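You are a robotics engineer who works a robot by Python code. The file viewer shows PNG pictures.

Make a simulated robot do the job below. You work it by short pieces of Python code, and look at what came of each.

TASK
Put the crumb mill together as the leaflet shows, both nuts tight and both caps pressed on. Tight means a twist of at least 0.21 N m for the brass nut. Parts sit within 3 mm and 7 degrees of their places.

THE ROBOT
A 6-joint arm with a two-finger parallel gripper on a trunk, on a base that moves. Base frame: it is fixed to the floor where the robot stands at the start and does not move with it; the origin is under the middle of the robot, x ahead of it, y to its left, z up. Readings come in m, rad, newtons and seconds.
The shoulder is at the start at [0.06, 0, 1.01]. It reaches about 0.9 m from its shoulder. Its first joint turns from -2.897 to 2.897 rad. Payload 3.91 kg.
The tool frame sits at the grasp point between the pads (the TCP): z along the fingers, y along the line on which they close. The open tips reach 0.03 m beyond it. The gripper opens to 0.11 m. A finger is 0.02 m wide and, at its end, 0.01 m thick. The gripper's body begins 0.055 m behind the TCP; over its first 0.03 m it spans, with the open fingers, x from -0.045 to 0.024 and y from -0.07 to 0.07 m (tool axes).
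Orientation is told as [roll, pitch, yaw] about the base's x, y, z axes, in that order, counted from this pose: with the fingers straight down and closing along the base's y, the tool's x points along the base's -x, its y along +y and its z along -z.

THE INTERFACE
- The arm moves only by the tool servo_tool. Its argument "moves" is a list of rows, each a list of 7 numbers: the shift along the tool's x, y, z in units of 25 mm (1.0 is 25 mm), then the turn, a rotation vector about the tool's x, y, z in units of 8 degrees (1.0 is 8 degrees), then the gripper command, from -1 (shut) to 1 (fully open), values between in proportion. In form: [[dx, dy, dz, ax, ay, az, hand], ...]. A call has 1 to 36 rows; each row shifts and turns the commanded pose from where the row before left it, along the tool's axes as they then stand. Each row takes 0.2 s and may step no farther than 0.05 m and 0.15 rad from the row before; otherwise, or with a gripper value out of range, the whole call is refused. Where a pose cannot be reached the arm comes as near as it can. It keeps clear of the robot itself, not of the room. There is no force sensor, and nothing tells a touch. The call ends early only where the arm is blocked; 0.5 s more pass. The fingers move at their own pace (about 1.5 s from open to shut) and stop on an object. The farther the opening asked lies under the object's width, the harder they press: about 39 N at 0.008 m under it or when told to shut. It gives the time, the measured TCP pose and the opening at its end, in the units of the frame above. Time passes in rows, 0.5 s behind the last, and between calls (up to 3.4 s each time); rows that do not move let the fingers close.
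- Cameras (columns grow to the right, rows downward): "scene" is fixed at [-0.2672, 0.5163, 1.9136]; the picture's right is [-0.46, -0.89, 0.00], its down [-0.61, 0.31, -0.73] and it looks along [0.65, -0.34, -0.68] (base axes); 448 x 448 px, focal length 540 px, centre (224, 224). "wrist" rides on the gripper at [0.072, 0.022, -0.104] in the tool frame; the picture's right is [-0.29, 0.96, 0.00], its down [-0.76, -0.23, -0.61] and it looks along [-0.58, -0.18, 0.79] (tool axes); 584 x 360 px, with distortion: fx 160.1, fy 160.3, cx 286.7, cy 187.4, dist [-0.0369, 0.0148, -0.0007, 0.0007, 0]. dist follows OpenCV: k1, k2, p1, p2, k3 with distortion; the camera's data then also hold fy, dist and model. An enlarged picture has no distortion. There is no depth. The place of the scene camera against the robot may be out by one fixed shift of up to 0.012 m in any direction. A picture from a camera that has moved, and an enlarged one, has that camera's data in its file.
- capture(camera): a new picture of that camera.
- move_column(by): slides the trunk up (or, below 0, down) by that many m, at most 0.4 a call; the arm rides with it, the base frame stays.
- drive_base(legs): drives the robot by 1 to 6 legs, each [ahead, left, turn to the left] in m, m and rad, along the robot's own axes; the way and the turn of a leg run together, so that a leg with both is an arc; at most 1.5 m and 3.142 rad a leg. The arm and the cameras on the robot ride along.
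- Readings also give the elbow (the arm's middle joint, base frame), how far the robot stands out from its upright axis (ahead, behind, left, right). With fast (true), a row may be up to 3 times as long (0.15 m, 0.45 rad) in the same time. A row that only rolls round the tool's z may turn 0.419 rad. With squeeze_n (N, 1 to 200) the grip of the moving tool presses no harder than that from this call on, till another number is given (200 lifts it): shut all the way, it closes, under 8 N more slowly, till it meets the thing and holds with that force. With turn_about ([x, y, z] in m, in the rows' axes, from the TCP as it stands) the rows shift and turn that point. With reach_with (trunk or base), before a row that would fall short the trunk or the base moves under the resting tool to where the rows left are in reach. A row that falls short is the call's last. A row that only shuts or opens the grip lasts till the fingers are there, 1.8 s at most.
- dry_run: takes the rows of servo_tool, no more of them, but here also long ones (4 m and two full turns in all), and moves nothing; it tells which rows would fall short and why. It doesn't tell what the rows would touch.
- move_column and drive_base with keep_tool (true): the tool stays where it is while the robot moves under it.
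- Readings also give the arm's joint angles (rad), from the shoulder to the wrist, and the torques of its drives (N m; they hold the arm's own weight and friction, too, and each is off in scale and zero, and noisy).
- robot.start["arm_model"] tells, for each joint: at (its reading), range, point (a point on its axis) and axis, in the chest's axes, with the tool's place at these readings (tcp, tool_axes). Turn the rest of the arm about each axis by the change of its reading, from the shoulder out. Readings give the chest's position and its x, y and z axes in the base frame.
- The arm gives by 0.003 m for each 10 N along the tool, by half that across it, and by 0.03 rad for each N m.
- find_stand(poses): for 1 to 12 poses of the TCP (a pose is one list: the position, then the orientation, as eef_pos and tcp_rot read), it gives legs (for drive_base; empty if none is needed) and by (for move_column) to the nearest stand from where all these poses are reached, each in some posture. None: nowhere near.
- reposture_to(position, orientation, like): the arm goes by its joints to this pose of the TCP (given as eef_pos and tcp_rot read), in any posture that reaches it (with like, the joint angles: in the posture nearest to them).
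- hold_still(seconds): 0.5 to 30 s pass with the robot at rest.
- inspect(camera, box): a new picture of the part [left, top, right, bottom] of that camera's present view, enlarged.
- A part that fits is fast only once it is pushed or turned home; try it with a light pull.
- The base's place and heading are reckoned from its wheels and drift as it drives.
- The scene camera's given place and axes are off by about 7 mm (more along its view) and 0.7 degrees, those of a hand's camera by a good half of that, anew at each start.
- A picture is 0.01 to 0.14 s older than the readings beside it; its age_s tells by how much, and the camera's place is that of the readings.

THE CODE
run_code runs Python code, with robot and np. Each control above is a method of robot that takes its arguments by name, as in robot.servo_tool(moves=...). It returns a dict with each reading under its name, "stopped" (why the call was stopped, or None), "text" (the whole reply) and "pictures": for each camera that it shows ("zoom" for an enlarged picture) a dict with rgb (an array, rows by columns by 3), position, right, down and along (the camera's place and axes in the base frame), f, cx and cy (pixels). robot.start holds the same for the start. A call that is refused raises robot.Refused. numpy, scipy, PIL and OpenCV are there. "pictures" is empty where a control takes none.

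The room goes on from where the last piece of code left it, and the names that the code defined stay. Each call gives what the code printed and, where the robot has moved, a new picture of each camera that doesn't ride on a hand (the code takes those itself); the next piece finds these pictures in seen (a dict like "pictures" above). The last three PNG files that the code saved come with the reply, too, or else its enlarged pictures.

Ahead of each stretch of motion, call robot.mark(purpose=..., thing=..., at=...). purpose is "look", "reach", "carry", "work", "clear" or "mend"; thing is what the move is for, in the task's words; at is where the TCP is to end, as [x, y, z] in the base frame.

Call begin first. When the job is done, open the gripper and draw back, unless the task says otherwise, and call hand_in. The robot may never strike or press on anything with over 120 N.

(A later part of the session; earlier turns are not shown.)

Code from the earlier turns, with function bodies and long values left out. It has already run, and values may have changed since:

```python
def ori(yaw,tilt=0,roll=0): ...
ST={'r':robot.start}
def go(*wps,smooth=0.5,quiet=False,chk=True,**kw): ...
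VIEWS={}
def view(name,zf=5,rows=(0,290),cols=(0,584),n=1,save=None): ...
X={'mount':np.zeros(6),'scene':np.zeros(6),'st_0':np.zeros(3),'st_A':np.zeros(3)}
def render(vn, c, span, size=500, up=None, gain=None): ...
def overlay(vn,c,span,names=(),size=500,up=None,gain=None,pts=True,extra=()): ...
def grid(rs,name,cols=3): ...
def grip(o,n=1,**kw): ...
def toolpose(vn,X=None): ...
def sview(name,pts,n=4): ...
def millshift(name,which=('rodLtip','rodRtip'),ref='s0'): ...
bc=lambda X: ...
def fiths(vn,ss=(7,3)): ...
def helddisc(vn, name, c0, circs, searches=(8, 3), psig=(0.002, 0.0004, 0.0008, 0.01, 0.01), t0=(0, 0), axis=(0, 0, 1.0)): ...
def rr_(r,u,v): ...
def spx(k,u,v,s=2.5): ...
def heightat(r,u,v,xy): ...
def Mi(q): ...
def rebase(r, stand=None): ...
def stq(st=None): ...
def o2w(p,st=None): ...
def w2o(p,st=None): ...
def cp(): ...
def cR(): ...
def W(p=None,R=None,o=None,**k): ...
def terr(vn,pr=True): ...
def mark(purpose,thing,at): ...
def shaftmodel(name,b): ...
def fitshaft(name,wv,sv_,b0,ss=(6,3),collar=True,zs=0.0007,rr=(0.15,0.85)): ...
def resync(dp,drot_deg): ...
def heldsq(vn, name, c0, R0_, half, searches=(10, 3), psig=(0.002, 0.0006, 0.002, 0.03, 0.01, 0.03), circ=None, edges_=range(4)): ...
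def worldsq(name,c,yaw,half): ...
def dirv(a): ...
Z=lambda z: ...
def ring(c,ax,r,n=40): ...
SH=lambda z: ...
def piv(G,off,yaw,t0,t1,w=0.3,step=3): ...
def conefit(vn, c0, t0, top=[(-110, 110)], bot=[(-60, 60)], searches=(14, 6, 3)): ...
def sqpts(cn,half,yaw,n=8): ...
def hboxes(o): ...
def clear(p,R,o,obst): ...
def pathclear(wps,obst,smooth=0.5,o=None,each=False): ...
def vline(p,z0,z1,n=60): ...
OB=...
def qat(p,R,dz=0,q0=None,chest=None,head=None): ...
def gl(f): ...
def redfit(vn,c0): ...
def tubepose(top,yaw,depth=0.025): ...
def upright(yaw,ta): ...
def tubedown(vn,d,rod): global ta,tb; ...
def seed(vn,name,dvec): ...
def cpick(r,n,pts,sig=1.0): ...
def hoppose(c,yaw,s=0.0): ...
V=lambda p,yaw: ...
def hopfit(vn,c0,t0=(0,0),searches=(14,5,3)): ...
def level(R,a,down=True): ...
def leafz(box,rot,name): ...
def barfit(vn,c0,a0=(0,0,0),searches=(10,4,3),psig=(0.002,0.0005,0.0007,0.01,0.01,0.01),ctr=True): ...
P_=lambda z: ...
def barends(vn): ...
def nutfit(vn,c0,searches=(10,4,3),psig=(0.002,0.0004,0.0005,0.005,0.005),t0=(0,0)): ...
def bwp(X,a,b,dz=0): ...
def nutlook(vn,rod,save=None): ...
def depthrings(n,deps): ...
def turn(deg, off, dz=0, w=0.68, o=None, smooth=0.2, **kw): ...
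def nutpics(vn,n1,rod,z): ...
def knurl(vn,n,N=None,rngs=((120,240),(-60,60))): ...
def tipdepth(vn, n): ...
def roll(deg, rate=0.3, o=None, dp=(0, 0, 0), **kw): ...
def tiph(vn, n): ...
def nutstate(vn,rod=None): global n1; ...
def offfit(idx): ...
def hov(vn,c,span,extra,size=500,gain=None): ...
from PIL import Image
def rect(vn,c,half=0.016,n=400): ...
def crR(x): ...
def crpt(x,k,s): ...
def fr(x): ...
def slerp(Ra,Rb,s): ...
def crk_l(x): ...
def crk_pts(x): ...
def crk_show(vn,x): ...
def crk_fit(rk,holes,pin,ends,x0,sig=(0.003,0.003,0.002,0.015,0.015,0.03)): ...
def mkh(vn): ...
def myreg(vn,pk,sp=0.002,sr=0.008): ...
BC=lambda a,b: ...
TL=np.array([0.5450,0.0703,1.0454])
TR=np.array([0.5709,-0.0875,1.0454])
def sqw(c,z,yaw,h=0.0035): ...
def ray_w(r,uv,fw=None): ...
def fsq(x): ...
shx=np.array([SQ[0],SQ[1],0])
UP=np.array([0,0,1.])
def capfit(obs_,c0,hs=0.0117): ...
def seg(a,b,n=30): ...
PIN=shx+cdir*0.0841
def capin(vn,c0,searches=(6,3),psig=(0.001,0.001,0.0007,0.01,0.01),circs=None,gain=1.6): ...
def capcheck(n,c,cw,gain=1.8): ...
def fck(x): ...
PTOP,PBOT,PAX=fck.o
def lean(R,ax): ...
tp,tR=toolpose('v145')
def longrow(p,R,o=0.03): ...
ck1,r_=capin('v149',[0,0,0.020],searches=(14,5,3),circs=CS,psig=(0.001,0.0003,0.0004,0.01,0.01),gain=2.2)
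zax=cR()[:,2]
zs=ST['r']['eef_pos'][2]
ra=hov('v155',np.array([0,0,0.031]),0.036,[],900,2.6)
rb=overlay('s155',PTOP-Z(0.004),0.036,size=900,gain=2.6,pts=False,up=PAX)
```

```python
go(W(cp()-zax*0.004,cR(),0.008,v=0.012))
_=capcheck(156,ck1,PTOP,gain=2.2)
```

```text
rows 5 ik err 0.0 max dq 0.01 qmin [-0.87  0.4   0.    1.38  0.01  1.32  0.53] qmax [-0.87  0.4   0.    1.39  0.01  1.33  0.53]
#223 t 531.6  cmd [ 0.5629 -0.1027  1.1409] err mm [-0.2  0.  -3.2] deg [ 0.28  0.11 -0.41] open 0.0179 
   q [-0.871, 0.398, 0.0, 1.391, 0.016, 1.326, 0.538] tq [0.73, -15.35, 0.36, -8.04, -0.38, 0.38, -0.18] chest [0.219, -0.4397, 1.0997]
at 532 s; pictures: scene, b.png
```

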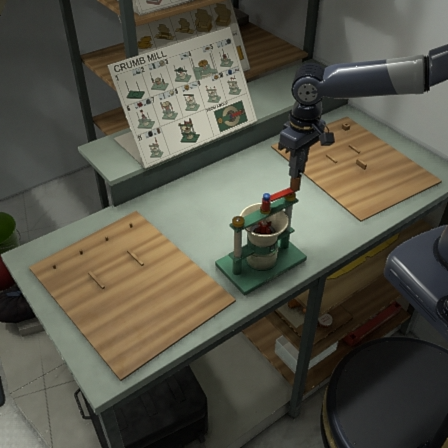

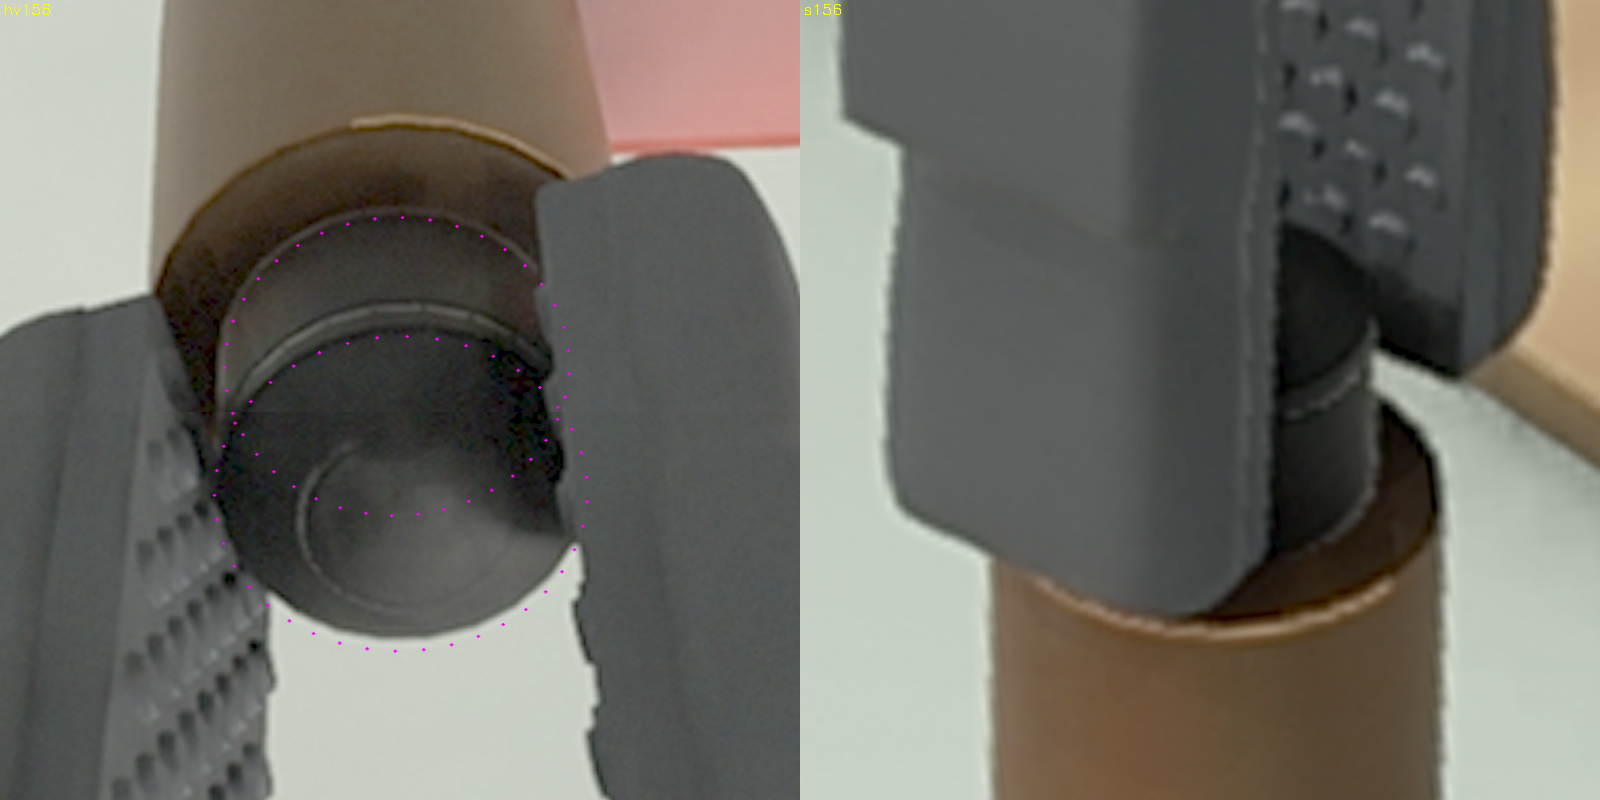

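```python
go(W(cp()+zax*0.0055,cR(),0.008,v=0.02))
p0=cp().copy(); pe=np.array([0.52,-0.24,1.22])
mark('clear','black cap',pe)
grip(0.036,squeeze_n=200)
go(W(p0-zax*0.04,cR(),0.06,v=0.1),W(p0+np.array([-0.015,-0.05,0.075]),ori(28),0.09,v=0.16),W(pe,ori(40),0.11,v=0.16))
view('v157',save='a.png'); sview('s157',[SH(1.08),SH(0.98),SH(0.88),PIN+Z(1.09),TL,X['baseNL'][:3],X['baseNR'][:3],X['baseFL'][:3]],n=3)
_=millshift('s157',which=('baseNL','baseNR','baseFL'))
grid([overlay('s157',SH(0.985),0.32,size=900,gain=1.4,pts=False,up=UP),overlay('v157',SH(0.985),0.34,size=900,gain=1.3,pts=False,up=UP)],'b.png',2)
grid([overlay('s148',(shx+PIN)/2+Z(1.075),0.14,size=700,gain=1.4,pts=False),overlay('s157',(shx+PIN)/2+Z(1.075),0.14,size=700,gain=1.4,pts=False)],'c.png',2)
```

```text
rows 4 ik err 0.0 max dq 0.01 qmin [-0.87  0.4   0.    1.39  0.01  1.32  0.53] qmax [-0.87  0.41  0.    1.4   0.01  1.33  0.53]
#224 t 532.6  cmd [ 0.563  -0.1026  1.1354] err mm [-1.4 -0.1 -0.8] deg [ 0.28  0.11 -0.41] open 0.0178 
   q [-0.873, 0.405, 0.0, 1.395, 0.014, 1.318, 0.539] tq [-0.13, -13.51, 0.34, -6.84, -0.06, -0.06, -0.14] chest [0.2189, -0.4402, 1.0998]
#225 t 533.1  cmd [ 0.563  -0.1026  1.1354] err mm [-0.1  0.8  0.3] deg [ 0.01  0.2  -0.47] open 0.036 
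   q [-0.874, 0.405, 0.0, 1.395, 0.014, 1.318, 0.541] tq [0.6, -14.35, 0.33, -7.56, -0.2, 0.02, -0.18] chest [0.219, -0.44, 1.0997]
rows 10 ik err 0.0 max dq 0.1 qmin [-0.87  0.    0.    1.34  0.    1.33  0.01] qmax [-0.69  0.4   0.    1.59  0.01  1.54  0.53]
#226 t 535.6  cmd [ 0.5154 -0.2465  1.22  ] err mm [-1.2  0.7 -2.9] deg [ 0.22  0.18 -0.37] open 0.1098 
   q [-0.691, -0.002, 0.0, 1.6, 0.005, 1.541, 0.01] tq [-0.08, -6.11, 0.35, -8.56, -0.29, 0.14, -0.13] chest [0.2187, -0.4405, 1.0997]
baseNL shift in scene picture mm [ 0.12 -0.1 ] cc 0.964
baseNR shift in scene picture mm [-0.03 -0.04] cc 0.978
baseFL shift in scene picture mm [0.01 0.03] cc 0.998
at 536 s; pictures: scene, a.png, b.png, c.png
```

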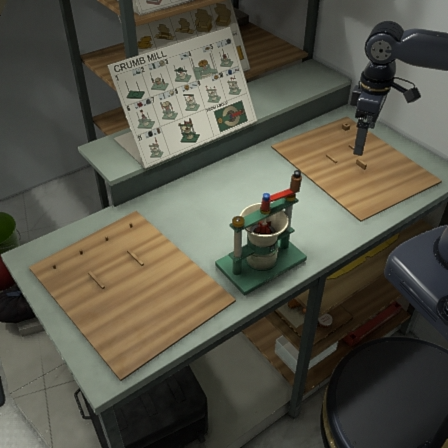

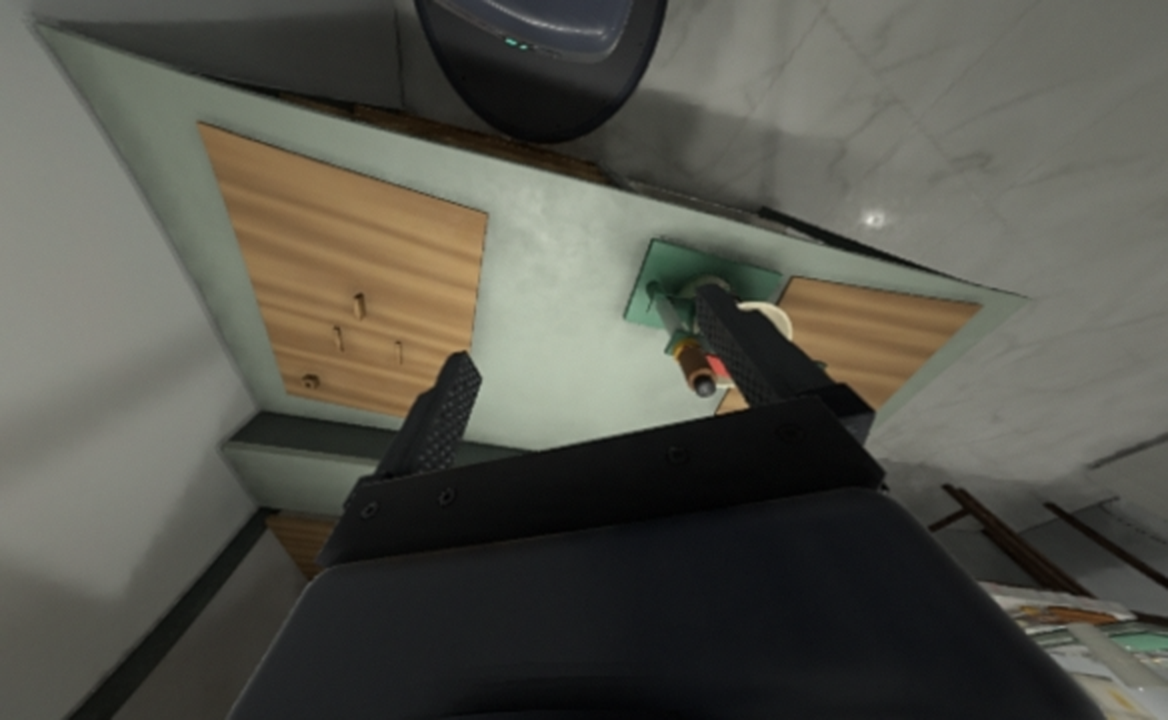

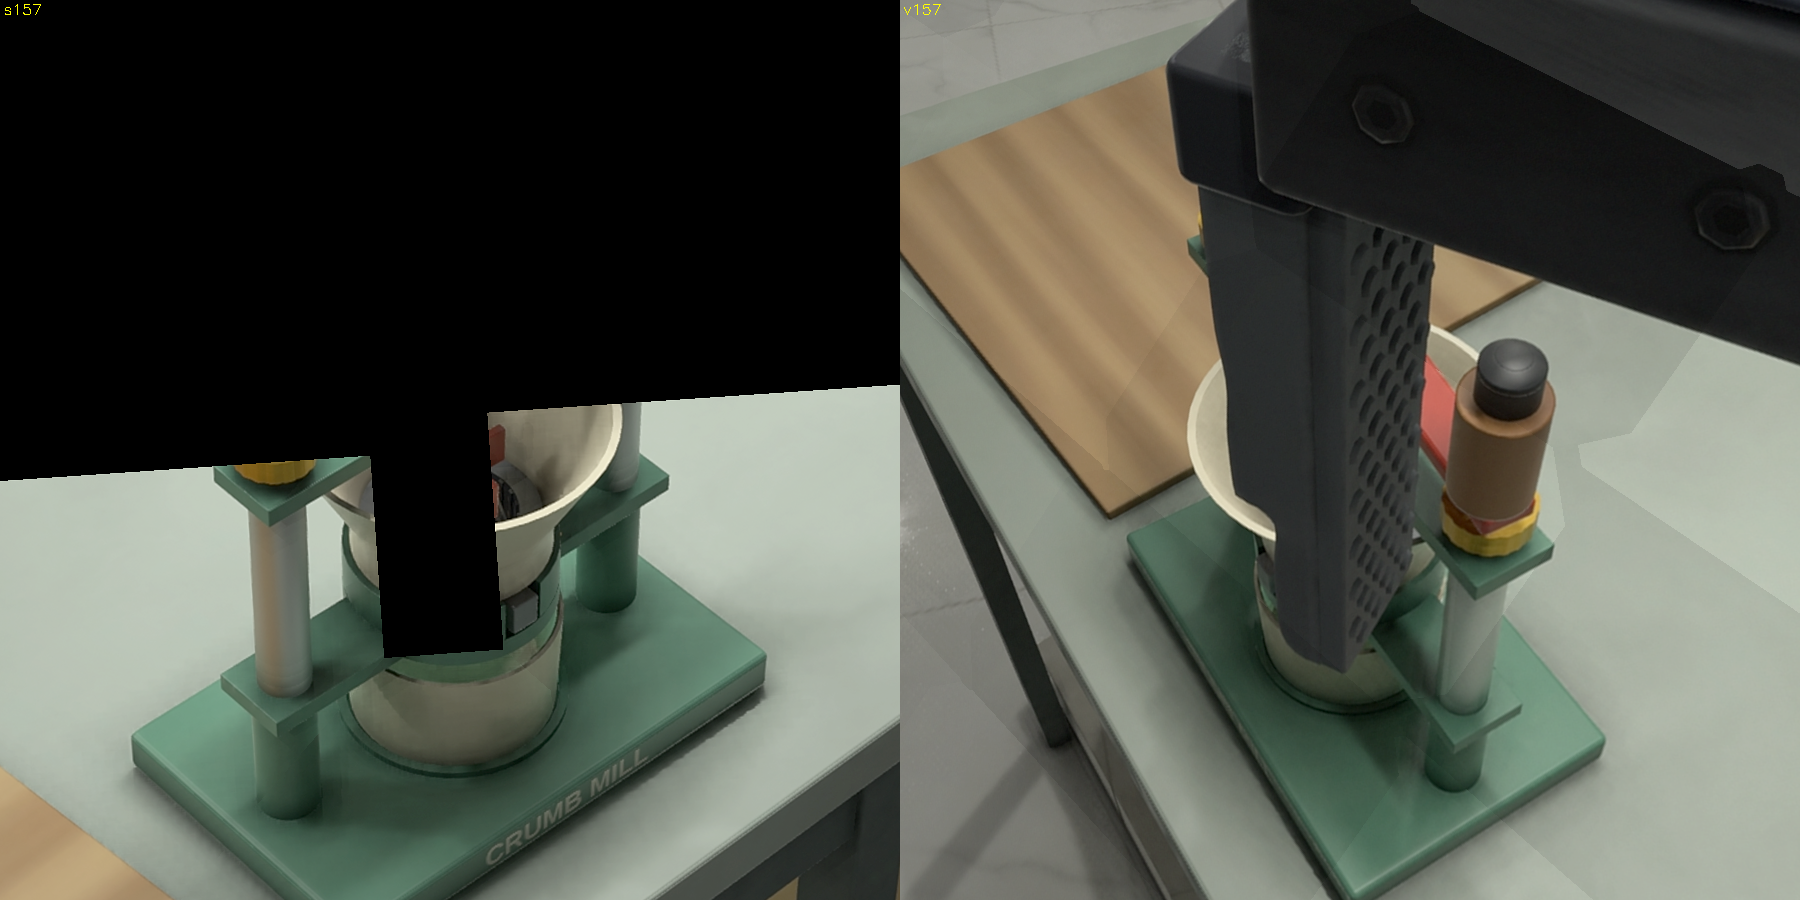

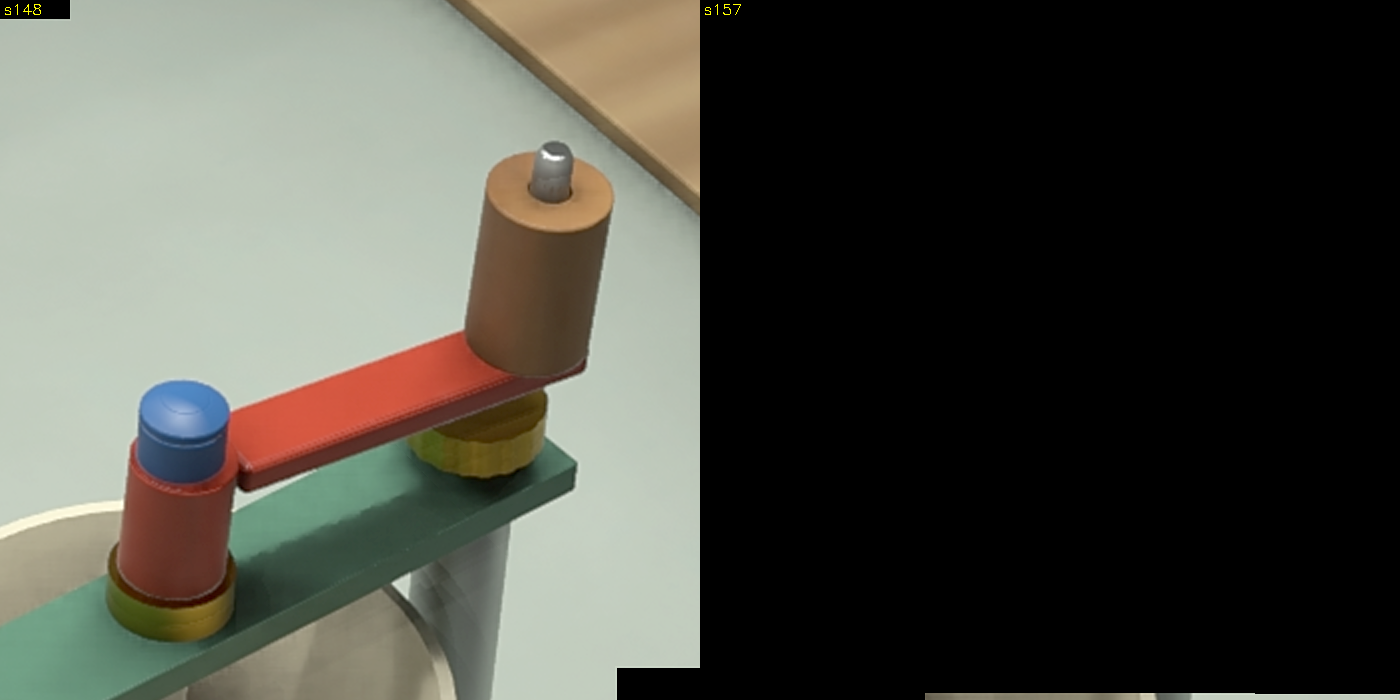

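```python
sview('s158',[SH(1.08),SH(0.98),SH(0.88),PIN+Z(1.09),TL,TR-Z(0.1),X['baseNL'][:3],X['baseNR'][:3],X['baseFL'][:3]],n=4)
grid([overlay('s158',SH(0.985),0.32,size=1000,gain=1.4,pts=False,up=UP)],'a.png',1)
grid([overlay('s148',(shx+PIN)/2+Z(1.075),0.14,size=800,gain=1.4,pts=False),overlay('s158',(shx+PIN)/2+Z(1.075),0.14,size=800,gain=1.4,pts=False)],'c.png',2)
tiles=[]
for y0 in (25,95):
    row=[]
    for x0 in (108,183):
        z=robot.inspect(camera='scene',box=[x0,y0,x0+75,y0+75])['pictures']['zoom']['rgb']; row.append(np.array(Image.fromarray(z).resize((750,750),Image.LANCZOS)))
    tiles.append(np.hstack(row))
Image.fromarray(np.vstack(tiles)).save('b.png')
```

```text
at 536 s; pictures: a.png, c.png, b.png
```

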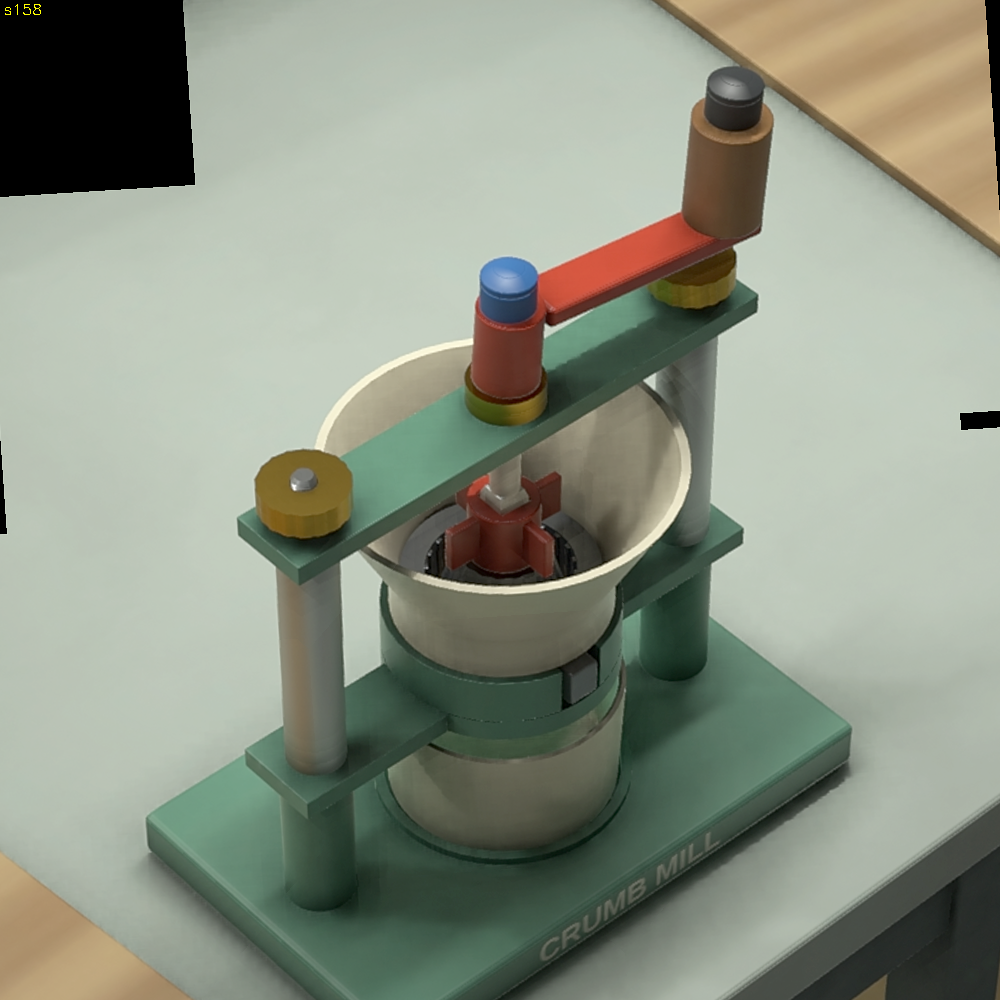

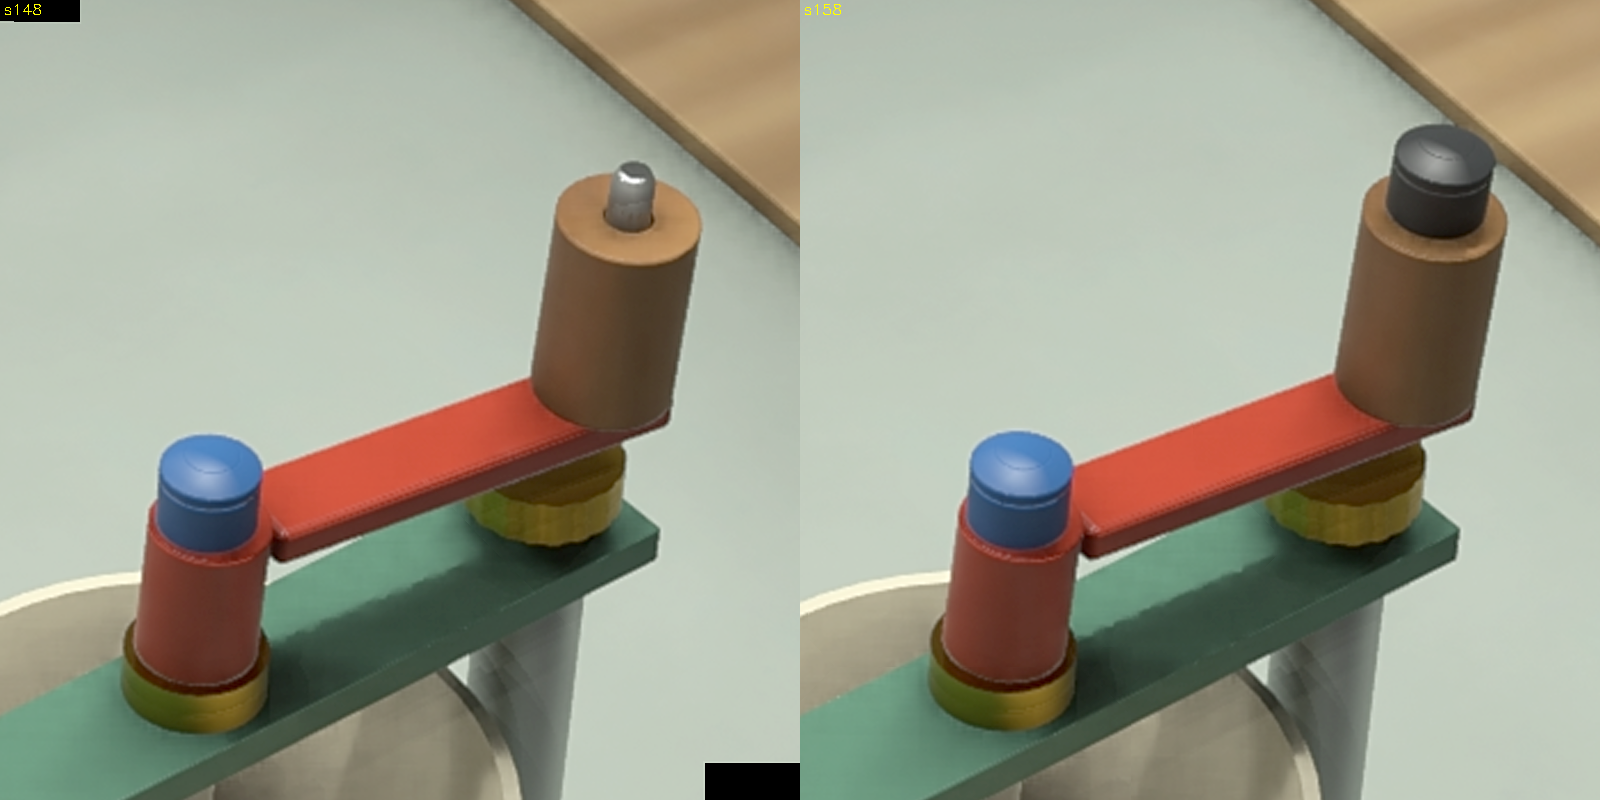

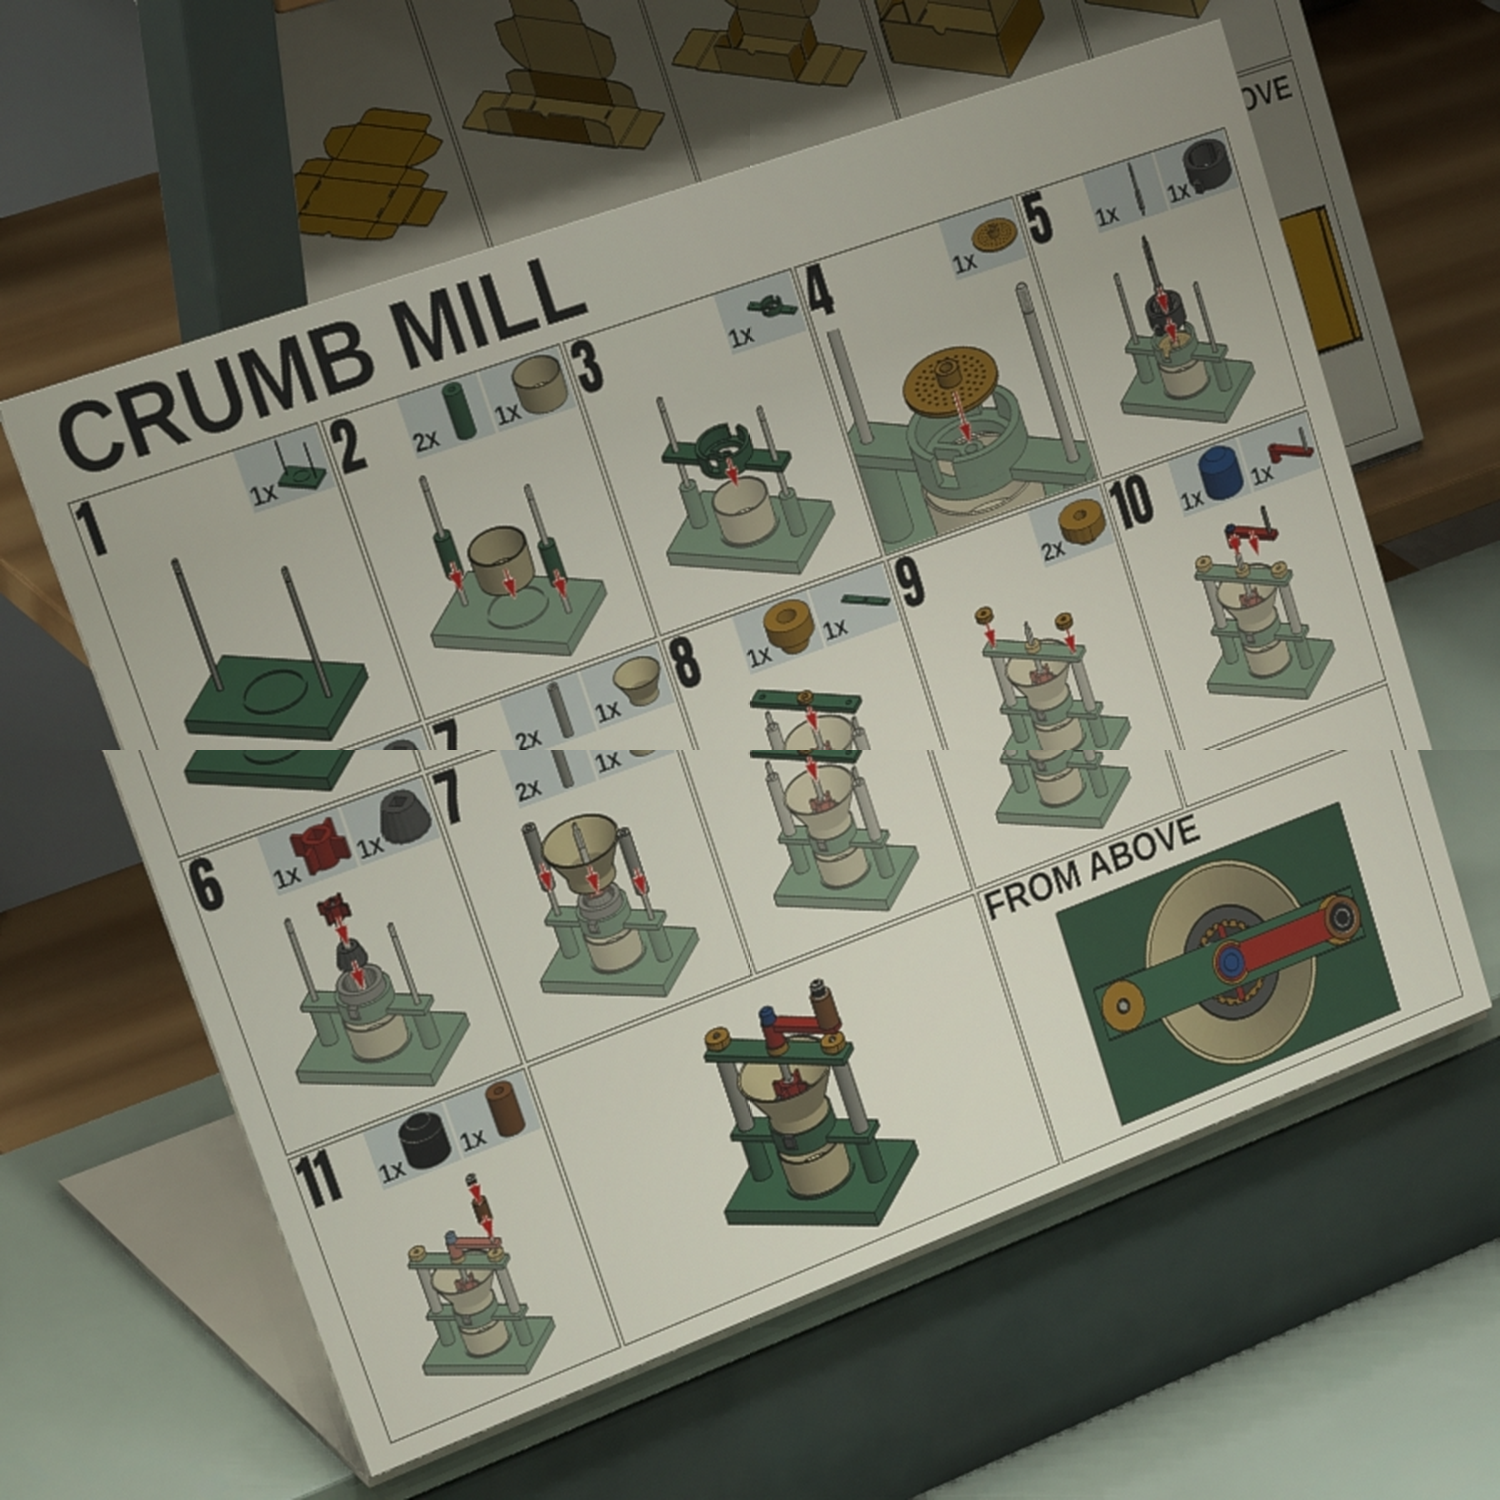

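```python
ctr=(TL+TR)/2; vdir=(TR-TL)/np.linalg.norm(TR-TL); udir=np.array([-vdir[1],vdir[0],0]); print(ctr,vdir,udir,np.degrees(np.arctan2(vdir[1],vdir[0])))
NOM=np.r_[ctr[:2],0]+vdir*0.0841
ex=lambda f:[f(ring(NOM+Z(1.1025),UP,0.0127)),f(ring(NOM+Z(1.064),UP,0.0127)),f(ring(TR-Z(0.0028),UP,0.015)),f(np.array([BC(-1,-1),BC(1,-1)]))]
ra=overlay('v157',NOM+Z(1.07),0.10,size=900,gain=1.4,pts=False,up=UP,extra=ex(lambda p:p))
rb=overlay('s158',NOM+Z(1.07),0.10,size=900,gain=1.4,pts=False,up=UP,extra=ex(lambda p:p))
grid([ra,rb],'b.png',2)
```

```text
[ 0.5579 -0.0086  1.0454] [ 0.162  -0.9868  0.    ] [0.9868 0.162  0.    ] -80.67904675649119
at 536 s; pictures: b.png
```

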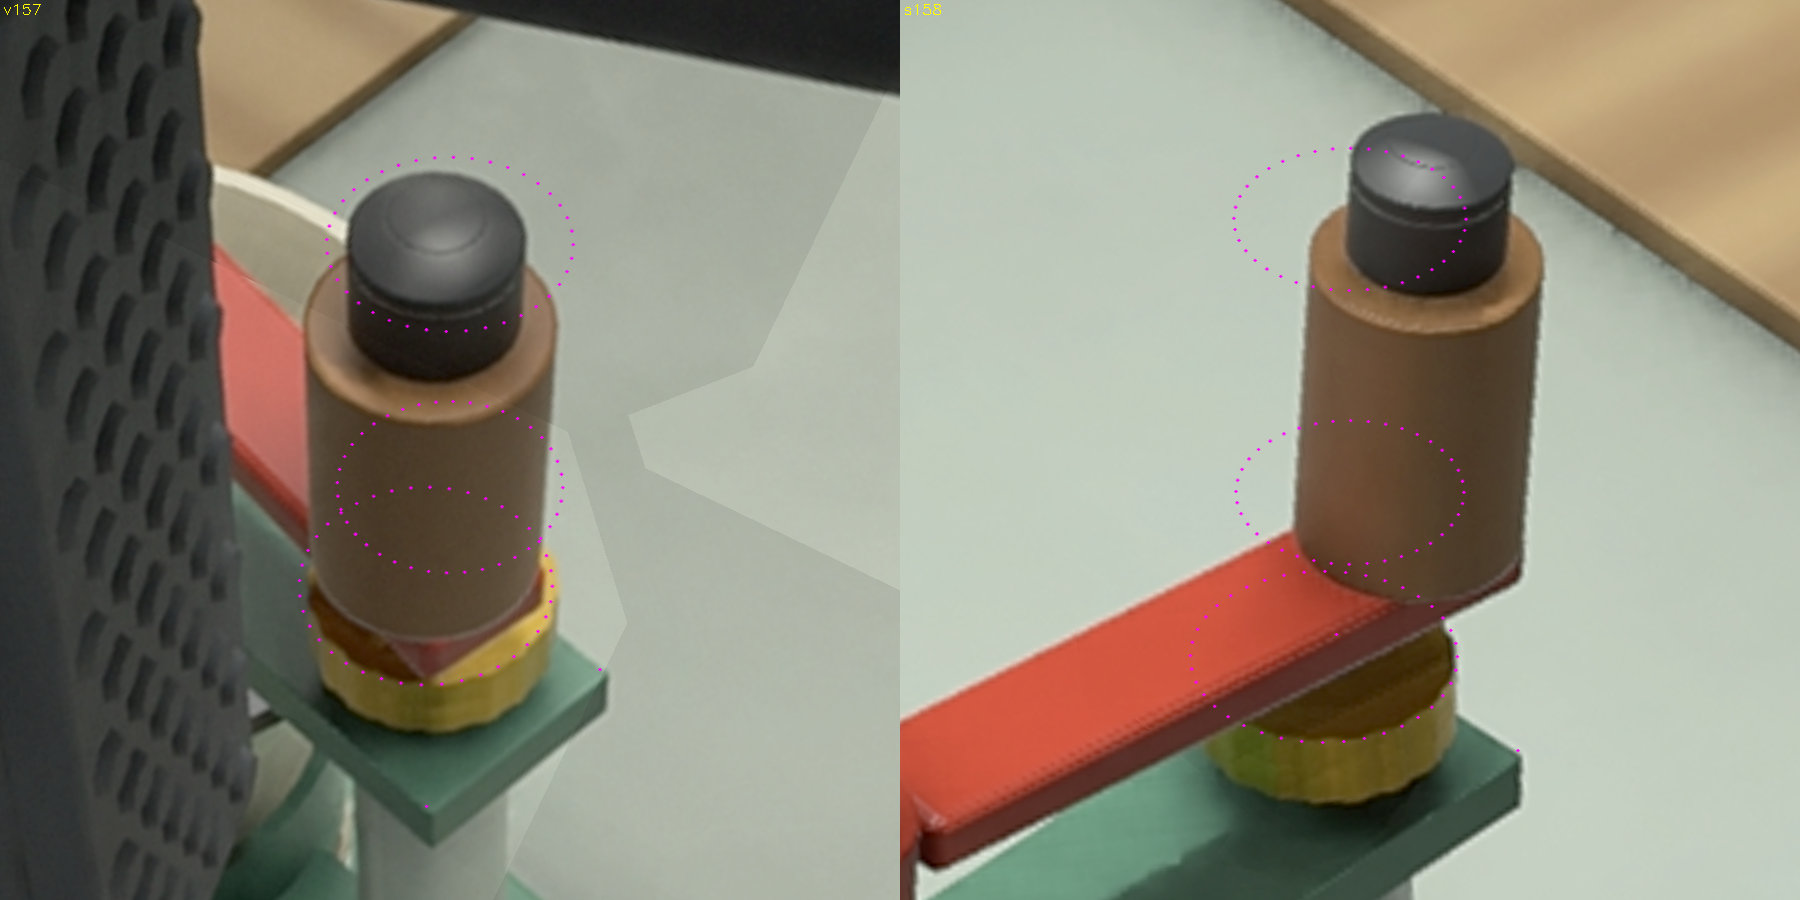

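```python
def tri2(rays):
    A=np.zeros((3,3)); b=np.zeros(3)
    for t,d in rays: Pm=np.eye(3)-np.outer(d,d); A+=Pm; b+=Pm@t
    p=np.linalg.solve(A,b); return p,[round(1000*np.linalg.norm(np.cross(p-t,d)),2) for t,d in rays]
for nm,ua,ub_ in (('top',(425,328),(524,260)),('bot',(419,545),(507,527))):
    p,e=tri2([ray_w(ra,ua),ray_w(rb,ub_)]); print(nm,p.round(4),e,'u,v mm',((p-NOM)@udir*1000).round(1),((p-NOM)@vdir*1000).round(1))
pn=NOM+vdir*0.002+udir*0.001+Z(1.112); Rn=ori(99.3)
OB['hgrip']=(seg(np.array([0.5642,-0.0935,1.066]),np.array([0.5638,-0.095,1.105])),0.013)
wps=[W(pn+np.array([-0.01,-0.045,0.075]),ori(85),0.07,v=0.16),W(pn+Z(0.048),Rn,0.062,v=0.12),W(pn,Rn,0.058,v=0.08)]
pathclear(wps,{k:OB[k] for k in('bcap','crank','hgrip')},0.5,o=0.058); print(qat(pn,Rn,0))
```

```text
top [ 0.5649 -0.0969  1.0984] [np.float64(0.15), np.float64(0.15)] u,v mm -7.4 4.2
bot [ 0.5652 -0.095   1.0614] [np.float64(0.18), np.float64(0.18)] u,v mm -6.9 2.3
{'bcap': (np.float64(73.4), 'fL', 14), 'crank': (np.float64(22.3), 'fL', 14), 'hgrip': (np.float64(6.8), 'fL', 12)}
(array([-0.87,  0.46,  1.39,  0.  ,  1.29, -0.85]), 0.0)
at 536 s; pictures: none, as the robot has not moved
```

```python
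mark('reach','wooden grip',pn)
go(*wps)
view('v159',save='a.png'); mkh('v159')
ex2=[np.array([BC(a,s) for a in(-1,1) for s in np.linspace(-1,1,60)]),ring(TR-Z(0.0028),UP,0.015),ring(NOM+vdir*0.003+Z(1.099),UP,0.0127)]
grid([overlay('v159',NOM+Z(1.06),0.12,size=900,gain=1.4,pts=False,extra=ex2)],'b.png',1)
tp,tR=toolpose('v159'); print(((tp+tR[:,2]*0.02)-NOM)@udir,(tp-NOM)@vdir,tp)
```

```text
rows 15 ik err 0.0 max dq 0.1 qmin [-0.87  0.01  0.    1.33  0.    1.29 -0.85] qmax [-0.7   0.46  0.    1.59  0.    1.54 -0.01]
#227 t 539.0  cmd [ 0.5711 -0.1009  1.112 ] err mm [-0.2  0.  -1.2] deg [ 0.01 -0.06 -0.6 ] open 0.0576 
   q [-0.866, 0.454, 0.0, 1.403, 0.002, 1.281, -0.843] tq [0.27, -15.01, 0.48, -7.66, -0.21, 0.16, -0.1] chest [0.219, -0.44, 1.0997]
Traceback (most recent call last):
  File "code256", line 3, in <module>
    view('v159',save='a.png'); mkh('v159')
    ~~~~^^^^^^^^^^^^^^^^^^^^^
  File "code14", line 14, in view
    VIEWS[name]=dict(cam='wrist',raw=raw,tiles=tiles(name,zf,rows,cols,n) if zf else [],r=LOG[-1]['r'],log=len(LOG)-1,p=CM['p'].copy(),R=CM['R'].copy(),stand=ST.get('stand','A'))
                                               ~~~~~^^^^^^^^^^^^^^^^^^^^^
TypeError: 'list' object is not callable
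at 539 s; pictures: scene
```

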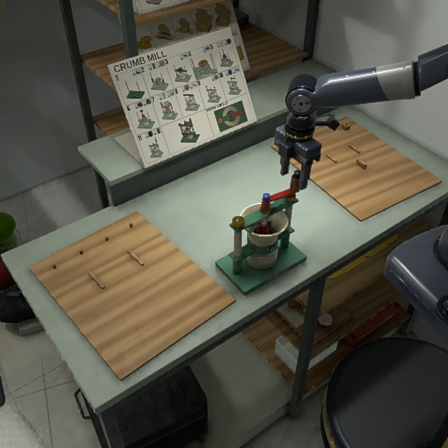

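```python
T0=VIEWS['v157']['tiles']; print(len(T0),type(T0[0]))
t=T0[0]
print({k:(v.shape if hasattr(v,'shape') and v.size>9 else v) for k,v in t.items()} if isinstance(t,dict) else [getattr(x,'shape',x) for x in t])
print({k:(v.shape if hasattr(v,'shape') and v.size>9 else v) for k,v in VIEWS['v157']['raw'].items()})
z=robot.inspect(camera='wrist',box=[230,110,347,182])['pictures']['zoom']; print({k:(v.shape if hasattr(v,'shape') and v.size>9 else v) for k,v in z.items()})
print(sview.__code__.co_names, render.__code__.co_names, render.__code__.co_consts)
import gc,types
fs=[o for o in gc.get_objects() if isinstance(o,types.FunctionType) and o.__name__=='tiles']; print(fs)
```

```text
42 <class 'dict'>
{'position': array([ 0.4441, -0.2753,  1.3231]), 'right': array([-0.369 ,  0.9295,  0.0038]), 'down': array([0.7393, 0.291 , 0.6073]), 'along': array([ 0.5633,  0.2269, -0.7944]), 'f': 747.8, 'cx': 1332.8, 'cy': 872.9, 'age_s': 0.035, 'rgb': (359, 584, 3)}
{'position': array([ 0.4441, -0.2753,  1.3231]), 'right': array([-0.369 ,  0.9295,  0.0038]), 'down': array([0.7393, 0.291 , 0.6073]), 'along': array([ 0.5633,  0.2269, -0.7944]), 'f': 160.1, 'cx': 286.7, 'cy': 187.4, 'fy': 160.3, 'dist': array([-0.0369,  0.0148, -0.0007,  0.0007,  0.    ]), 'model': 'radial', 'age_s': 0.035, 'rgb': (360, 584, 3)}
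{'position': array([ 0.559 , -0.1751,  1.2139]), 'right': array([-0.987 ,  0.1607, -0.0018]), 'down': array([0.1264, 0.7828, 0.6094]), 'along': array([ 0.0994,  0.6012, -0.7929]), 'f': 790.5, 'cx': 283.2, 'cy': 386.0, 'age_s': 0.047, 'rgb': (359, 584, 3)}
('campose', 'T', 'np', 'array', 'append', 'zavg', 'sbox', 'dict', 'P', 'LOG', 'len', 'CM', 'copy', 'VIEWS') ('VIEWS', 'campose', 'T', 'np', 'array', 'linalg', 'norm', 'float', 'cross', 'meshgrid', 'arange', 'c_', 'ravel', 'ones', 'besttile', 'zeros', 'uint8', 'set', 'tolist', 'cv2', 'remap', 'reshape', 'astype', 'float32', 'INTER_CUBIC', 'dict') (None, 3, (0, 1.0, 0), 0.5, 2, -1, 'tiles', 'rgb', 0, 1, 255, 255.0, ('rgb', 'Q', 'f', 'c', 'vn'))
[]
at 539 s; pictures: 5178_zoom.png
```

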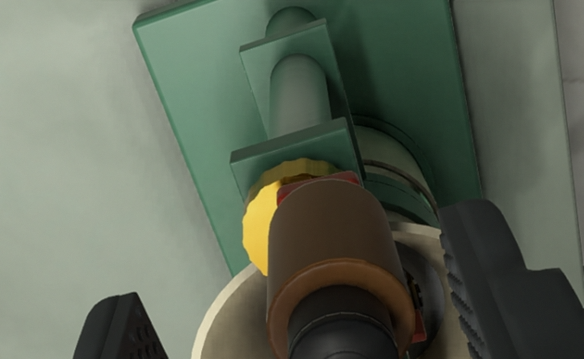

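```python
def tiles(name,zf,rows,cols,n):
    w=584/zf; h=360/zf; out=[]
    for y in np.linspace(rows[0],max(rows[0],rows[1]-h),int(np.ceil((rows[1]-rows[0])/(0.75*h)))):
        for x in np.linspace(cols[0],max(cols[0],cols[1]-w),int(np.ceil((cols[1]-cols[0])/(0.75*w)))):
            out.append(robot.inspect(camera='wrist',box=[int(x),int(y),int(x+w),int(y+h)])['pictures']['zoom'])
    return out
view('v159',rows=(100,230),cols=(200,380))
ex2=[np.array([BC(a,s) for a in(-1,1) for s in np.linspace(-1,1,60)]),ring(TR-Z(0.0028),UP,0.015),ring(NOM+vdir*0.003+Z(1.099),UP,0.0127)]
grid([overlay('v159',NOM+Z(1.06),0.12,size=900,gain=1.4,pts=False,extra=ex2)],'b.png',1)
tp,tR=toolpose('v159'); print(((tp+tR[:,2]*0.02)-NOM)@udir,(tp-NOM)@vdir,tp)
```

```text
0.0016040931547852393 0.0019335226278193913 [ 0.5734 -0.0932  1.11  ]
at 539 s; pictures: b.png
```

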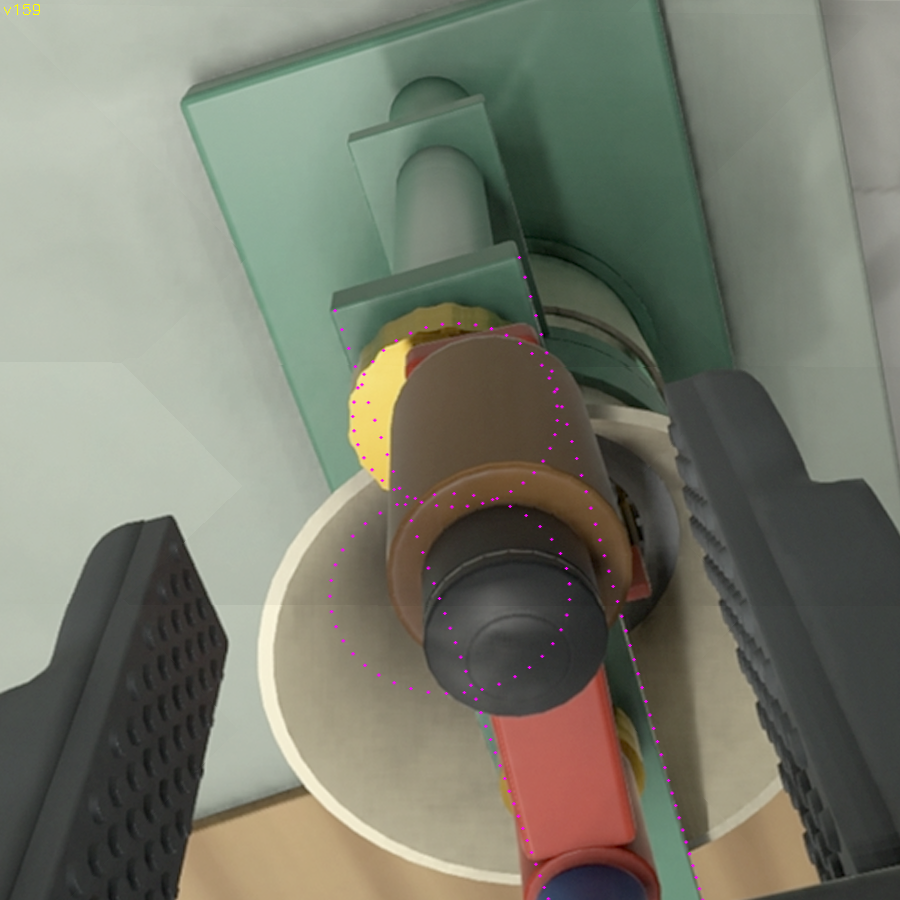

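```python
mark('work','red crank',cp())
grip(0.025,squeeze_n=4)
view('v160',rows=(100,230),cols=(200,380)); sview('s160',[PIN+Z(1.07),SH(1.04)],n=3)
grid([overlay('v160',NOM+Z(1.06),0.12,size=800,gain=1.4,pts=False,extra=ex2),overlay('s160',NOM+Z(1.07),0.10,size=800,gain=1.4,pts=False,up=UP,extra=ex(lambda p:p))],'b.png',2)
```

```text
#228 t 541.7  cmd [ 0.5711 -0.1009  1.112 ] err mm [-0.4 -0.3 -0.8] deg [-0.21 -0.15 -0.2 ] open 0.0242 
   q [-0.867, 0.454, 0.0, 1.4, -0.002, 1.286, -0.85] tq [0.44, -15.53, 0.12, -7.19, -0.25, -0.06, -0.13] chest [0.219, -0.44, 1.0997]
at 542 s; pictures: scene, b.png
```

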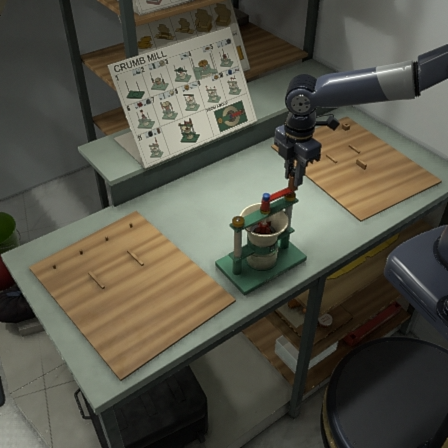

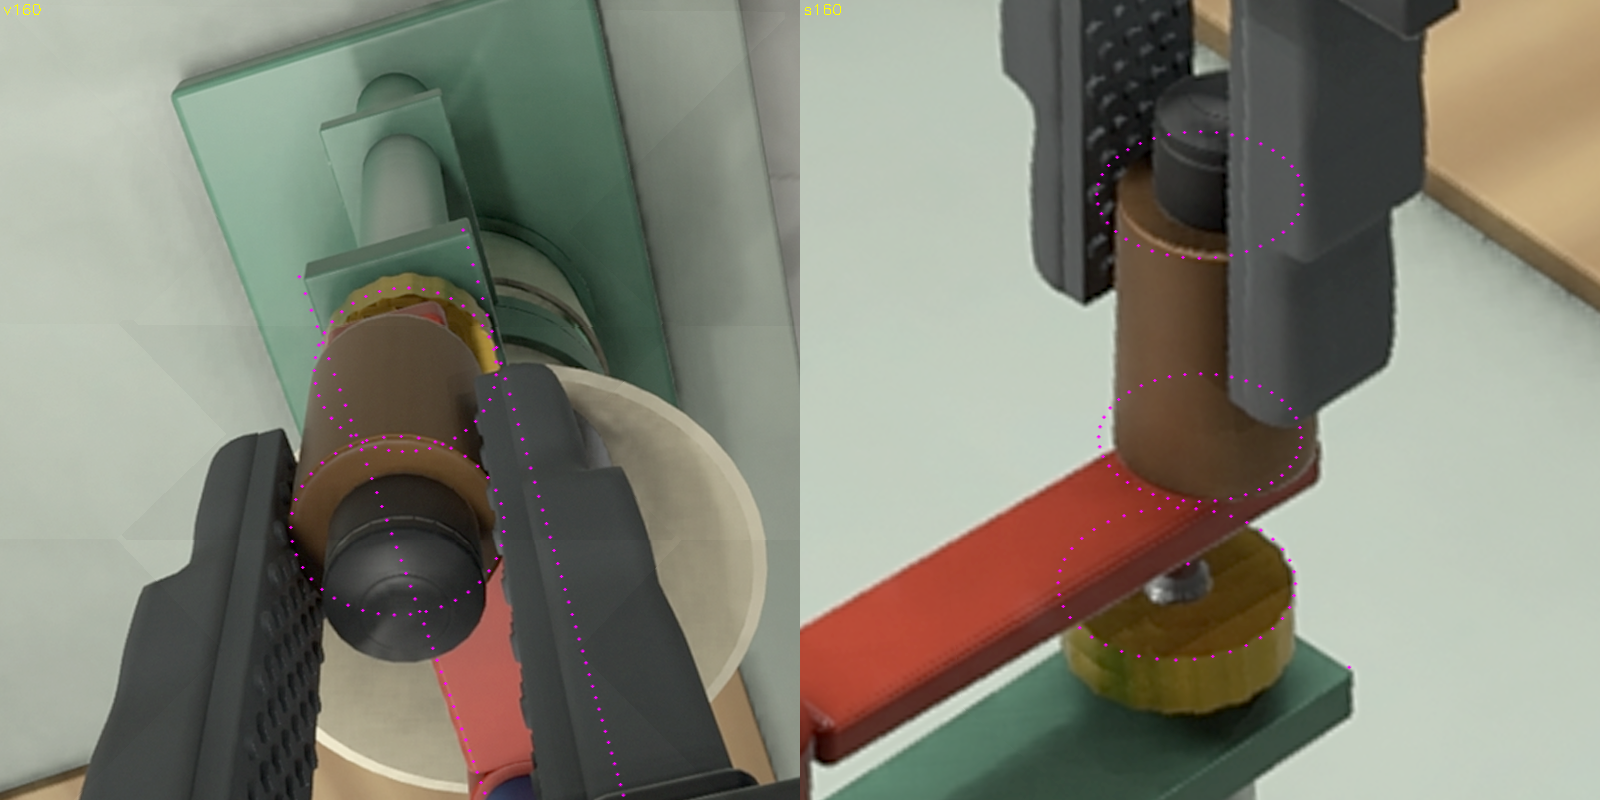

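```python
p0=cp().copy(); pe=np.array([0.53,-0.24,1.22])
mark('clear','wooden grip',pe)
grip(0.045,squeeze_n=200)
go(W(p0+Z(0.055),cR(),0.07,v=0.12),W(p0+np.array([-0.012,-0.05,0.09]),ori(95),0.095,v=0.16),W(pe,ori(85),0.11,v=0.16))
view('v161',rows=(120,260),cols=(180,400)); sview('s161',[SH(1.08),SH(0.98),SH(0.88),PIN+Z(1.09),TL,TR-Z(0.1),X['baseNL'][:3],X['baseNR'][:3],X['baseFL'][:3]],n=4)
grid([overlay('s161',SH(0.985),0.32,size=1000,gain=1.4,pts=False,up=UP)],'a.png',1)
ra=overlay('v161',NOM+Z(1.07),0.14,size=900,gain=1.4,pts=False,up=UP,extra=ex(lambda p:p))
rb=overlay('s161',NOM+Z(1.07),0.10,size=900,gain=1.4,pts=False,up=UP,extra=ex(lambda p:p))
grid([ra,rb],'b.png',2)
grid([overlay('s135',shx+Z(1.02),0.13,size=800,gain=1.6,pts=False,up=UP),overlay('s161',shx+Z(1.02),0.13,size=800,gain=1.6,pts=False,up=UP)],'c.png',2)
_=millshift('s161m',which=('baseNL','baseNR','baseFL'))
```

```text
#229 t 542.5  cmd [ 0.5711 -0.1009  1.112 ] err mm [-0.2  0.6 -0.9] deg [-0.23 -0.03 -0.2 ] open 0.0451 
   q [-0.869, 0.456, 0.0, 1.398, -0.003, 1.288, -0.848] tq [0.65, -15.04, 0.3, -7.28, -0.2, -0.01, -0.16] chest [0.219, -0.44, 1.0997]
rows 10 ik err 0.0 max dq 0.08 qmin [-0.87  0.02  0.    1.32  0.    1.3  -0.85] qmax [-0.67  0.45  0.    1.58  0.    1.54 -0.8 ]
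#230 t 545.1  cmd [ 0.5254 -0.2467  1.22  ] err mm [-2.   0.2 -3.1] deg [ 0.05 -0.06 -0.22] open 0.1102 
   q [-0.675, 0.017, 0.0, 1.585, 0.002, 1.536, -0.792] tq [0.44, -7.12, 0.51, -7.56, -0.19, 0.0, -0.09] chest [0.2187, -0.4405, 1.0997]
baseNL shift in scene picture mm [ 0.12 -0.1 ] cc 0.964
baseNR shift in scene picture mm [-0.02 -0.04] cc 0.975
baseFL shift in scene picture mm [0.01 0.03] cc 0.998
at 545 s; pictures: scene, a.png, b.png, c.png
```

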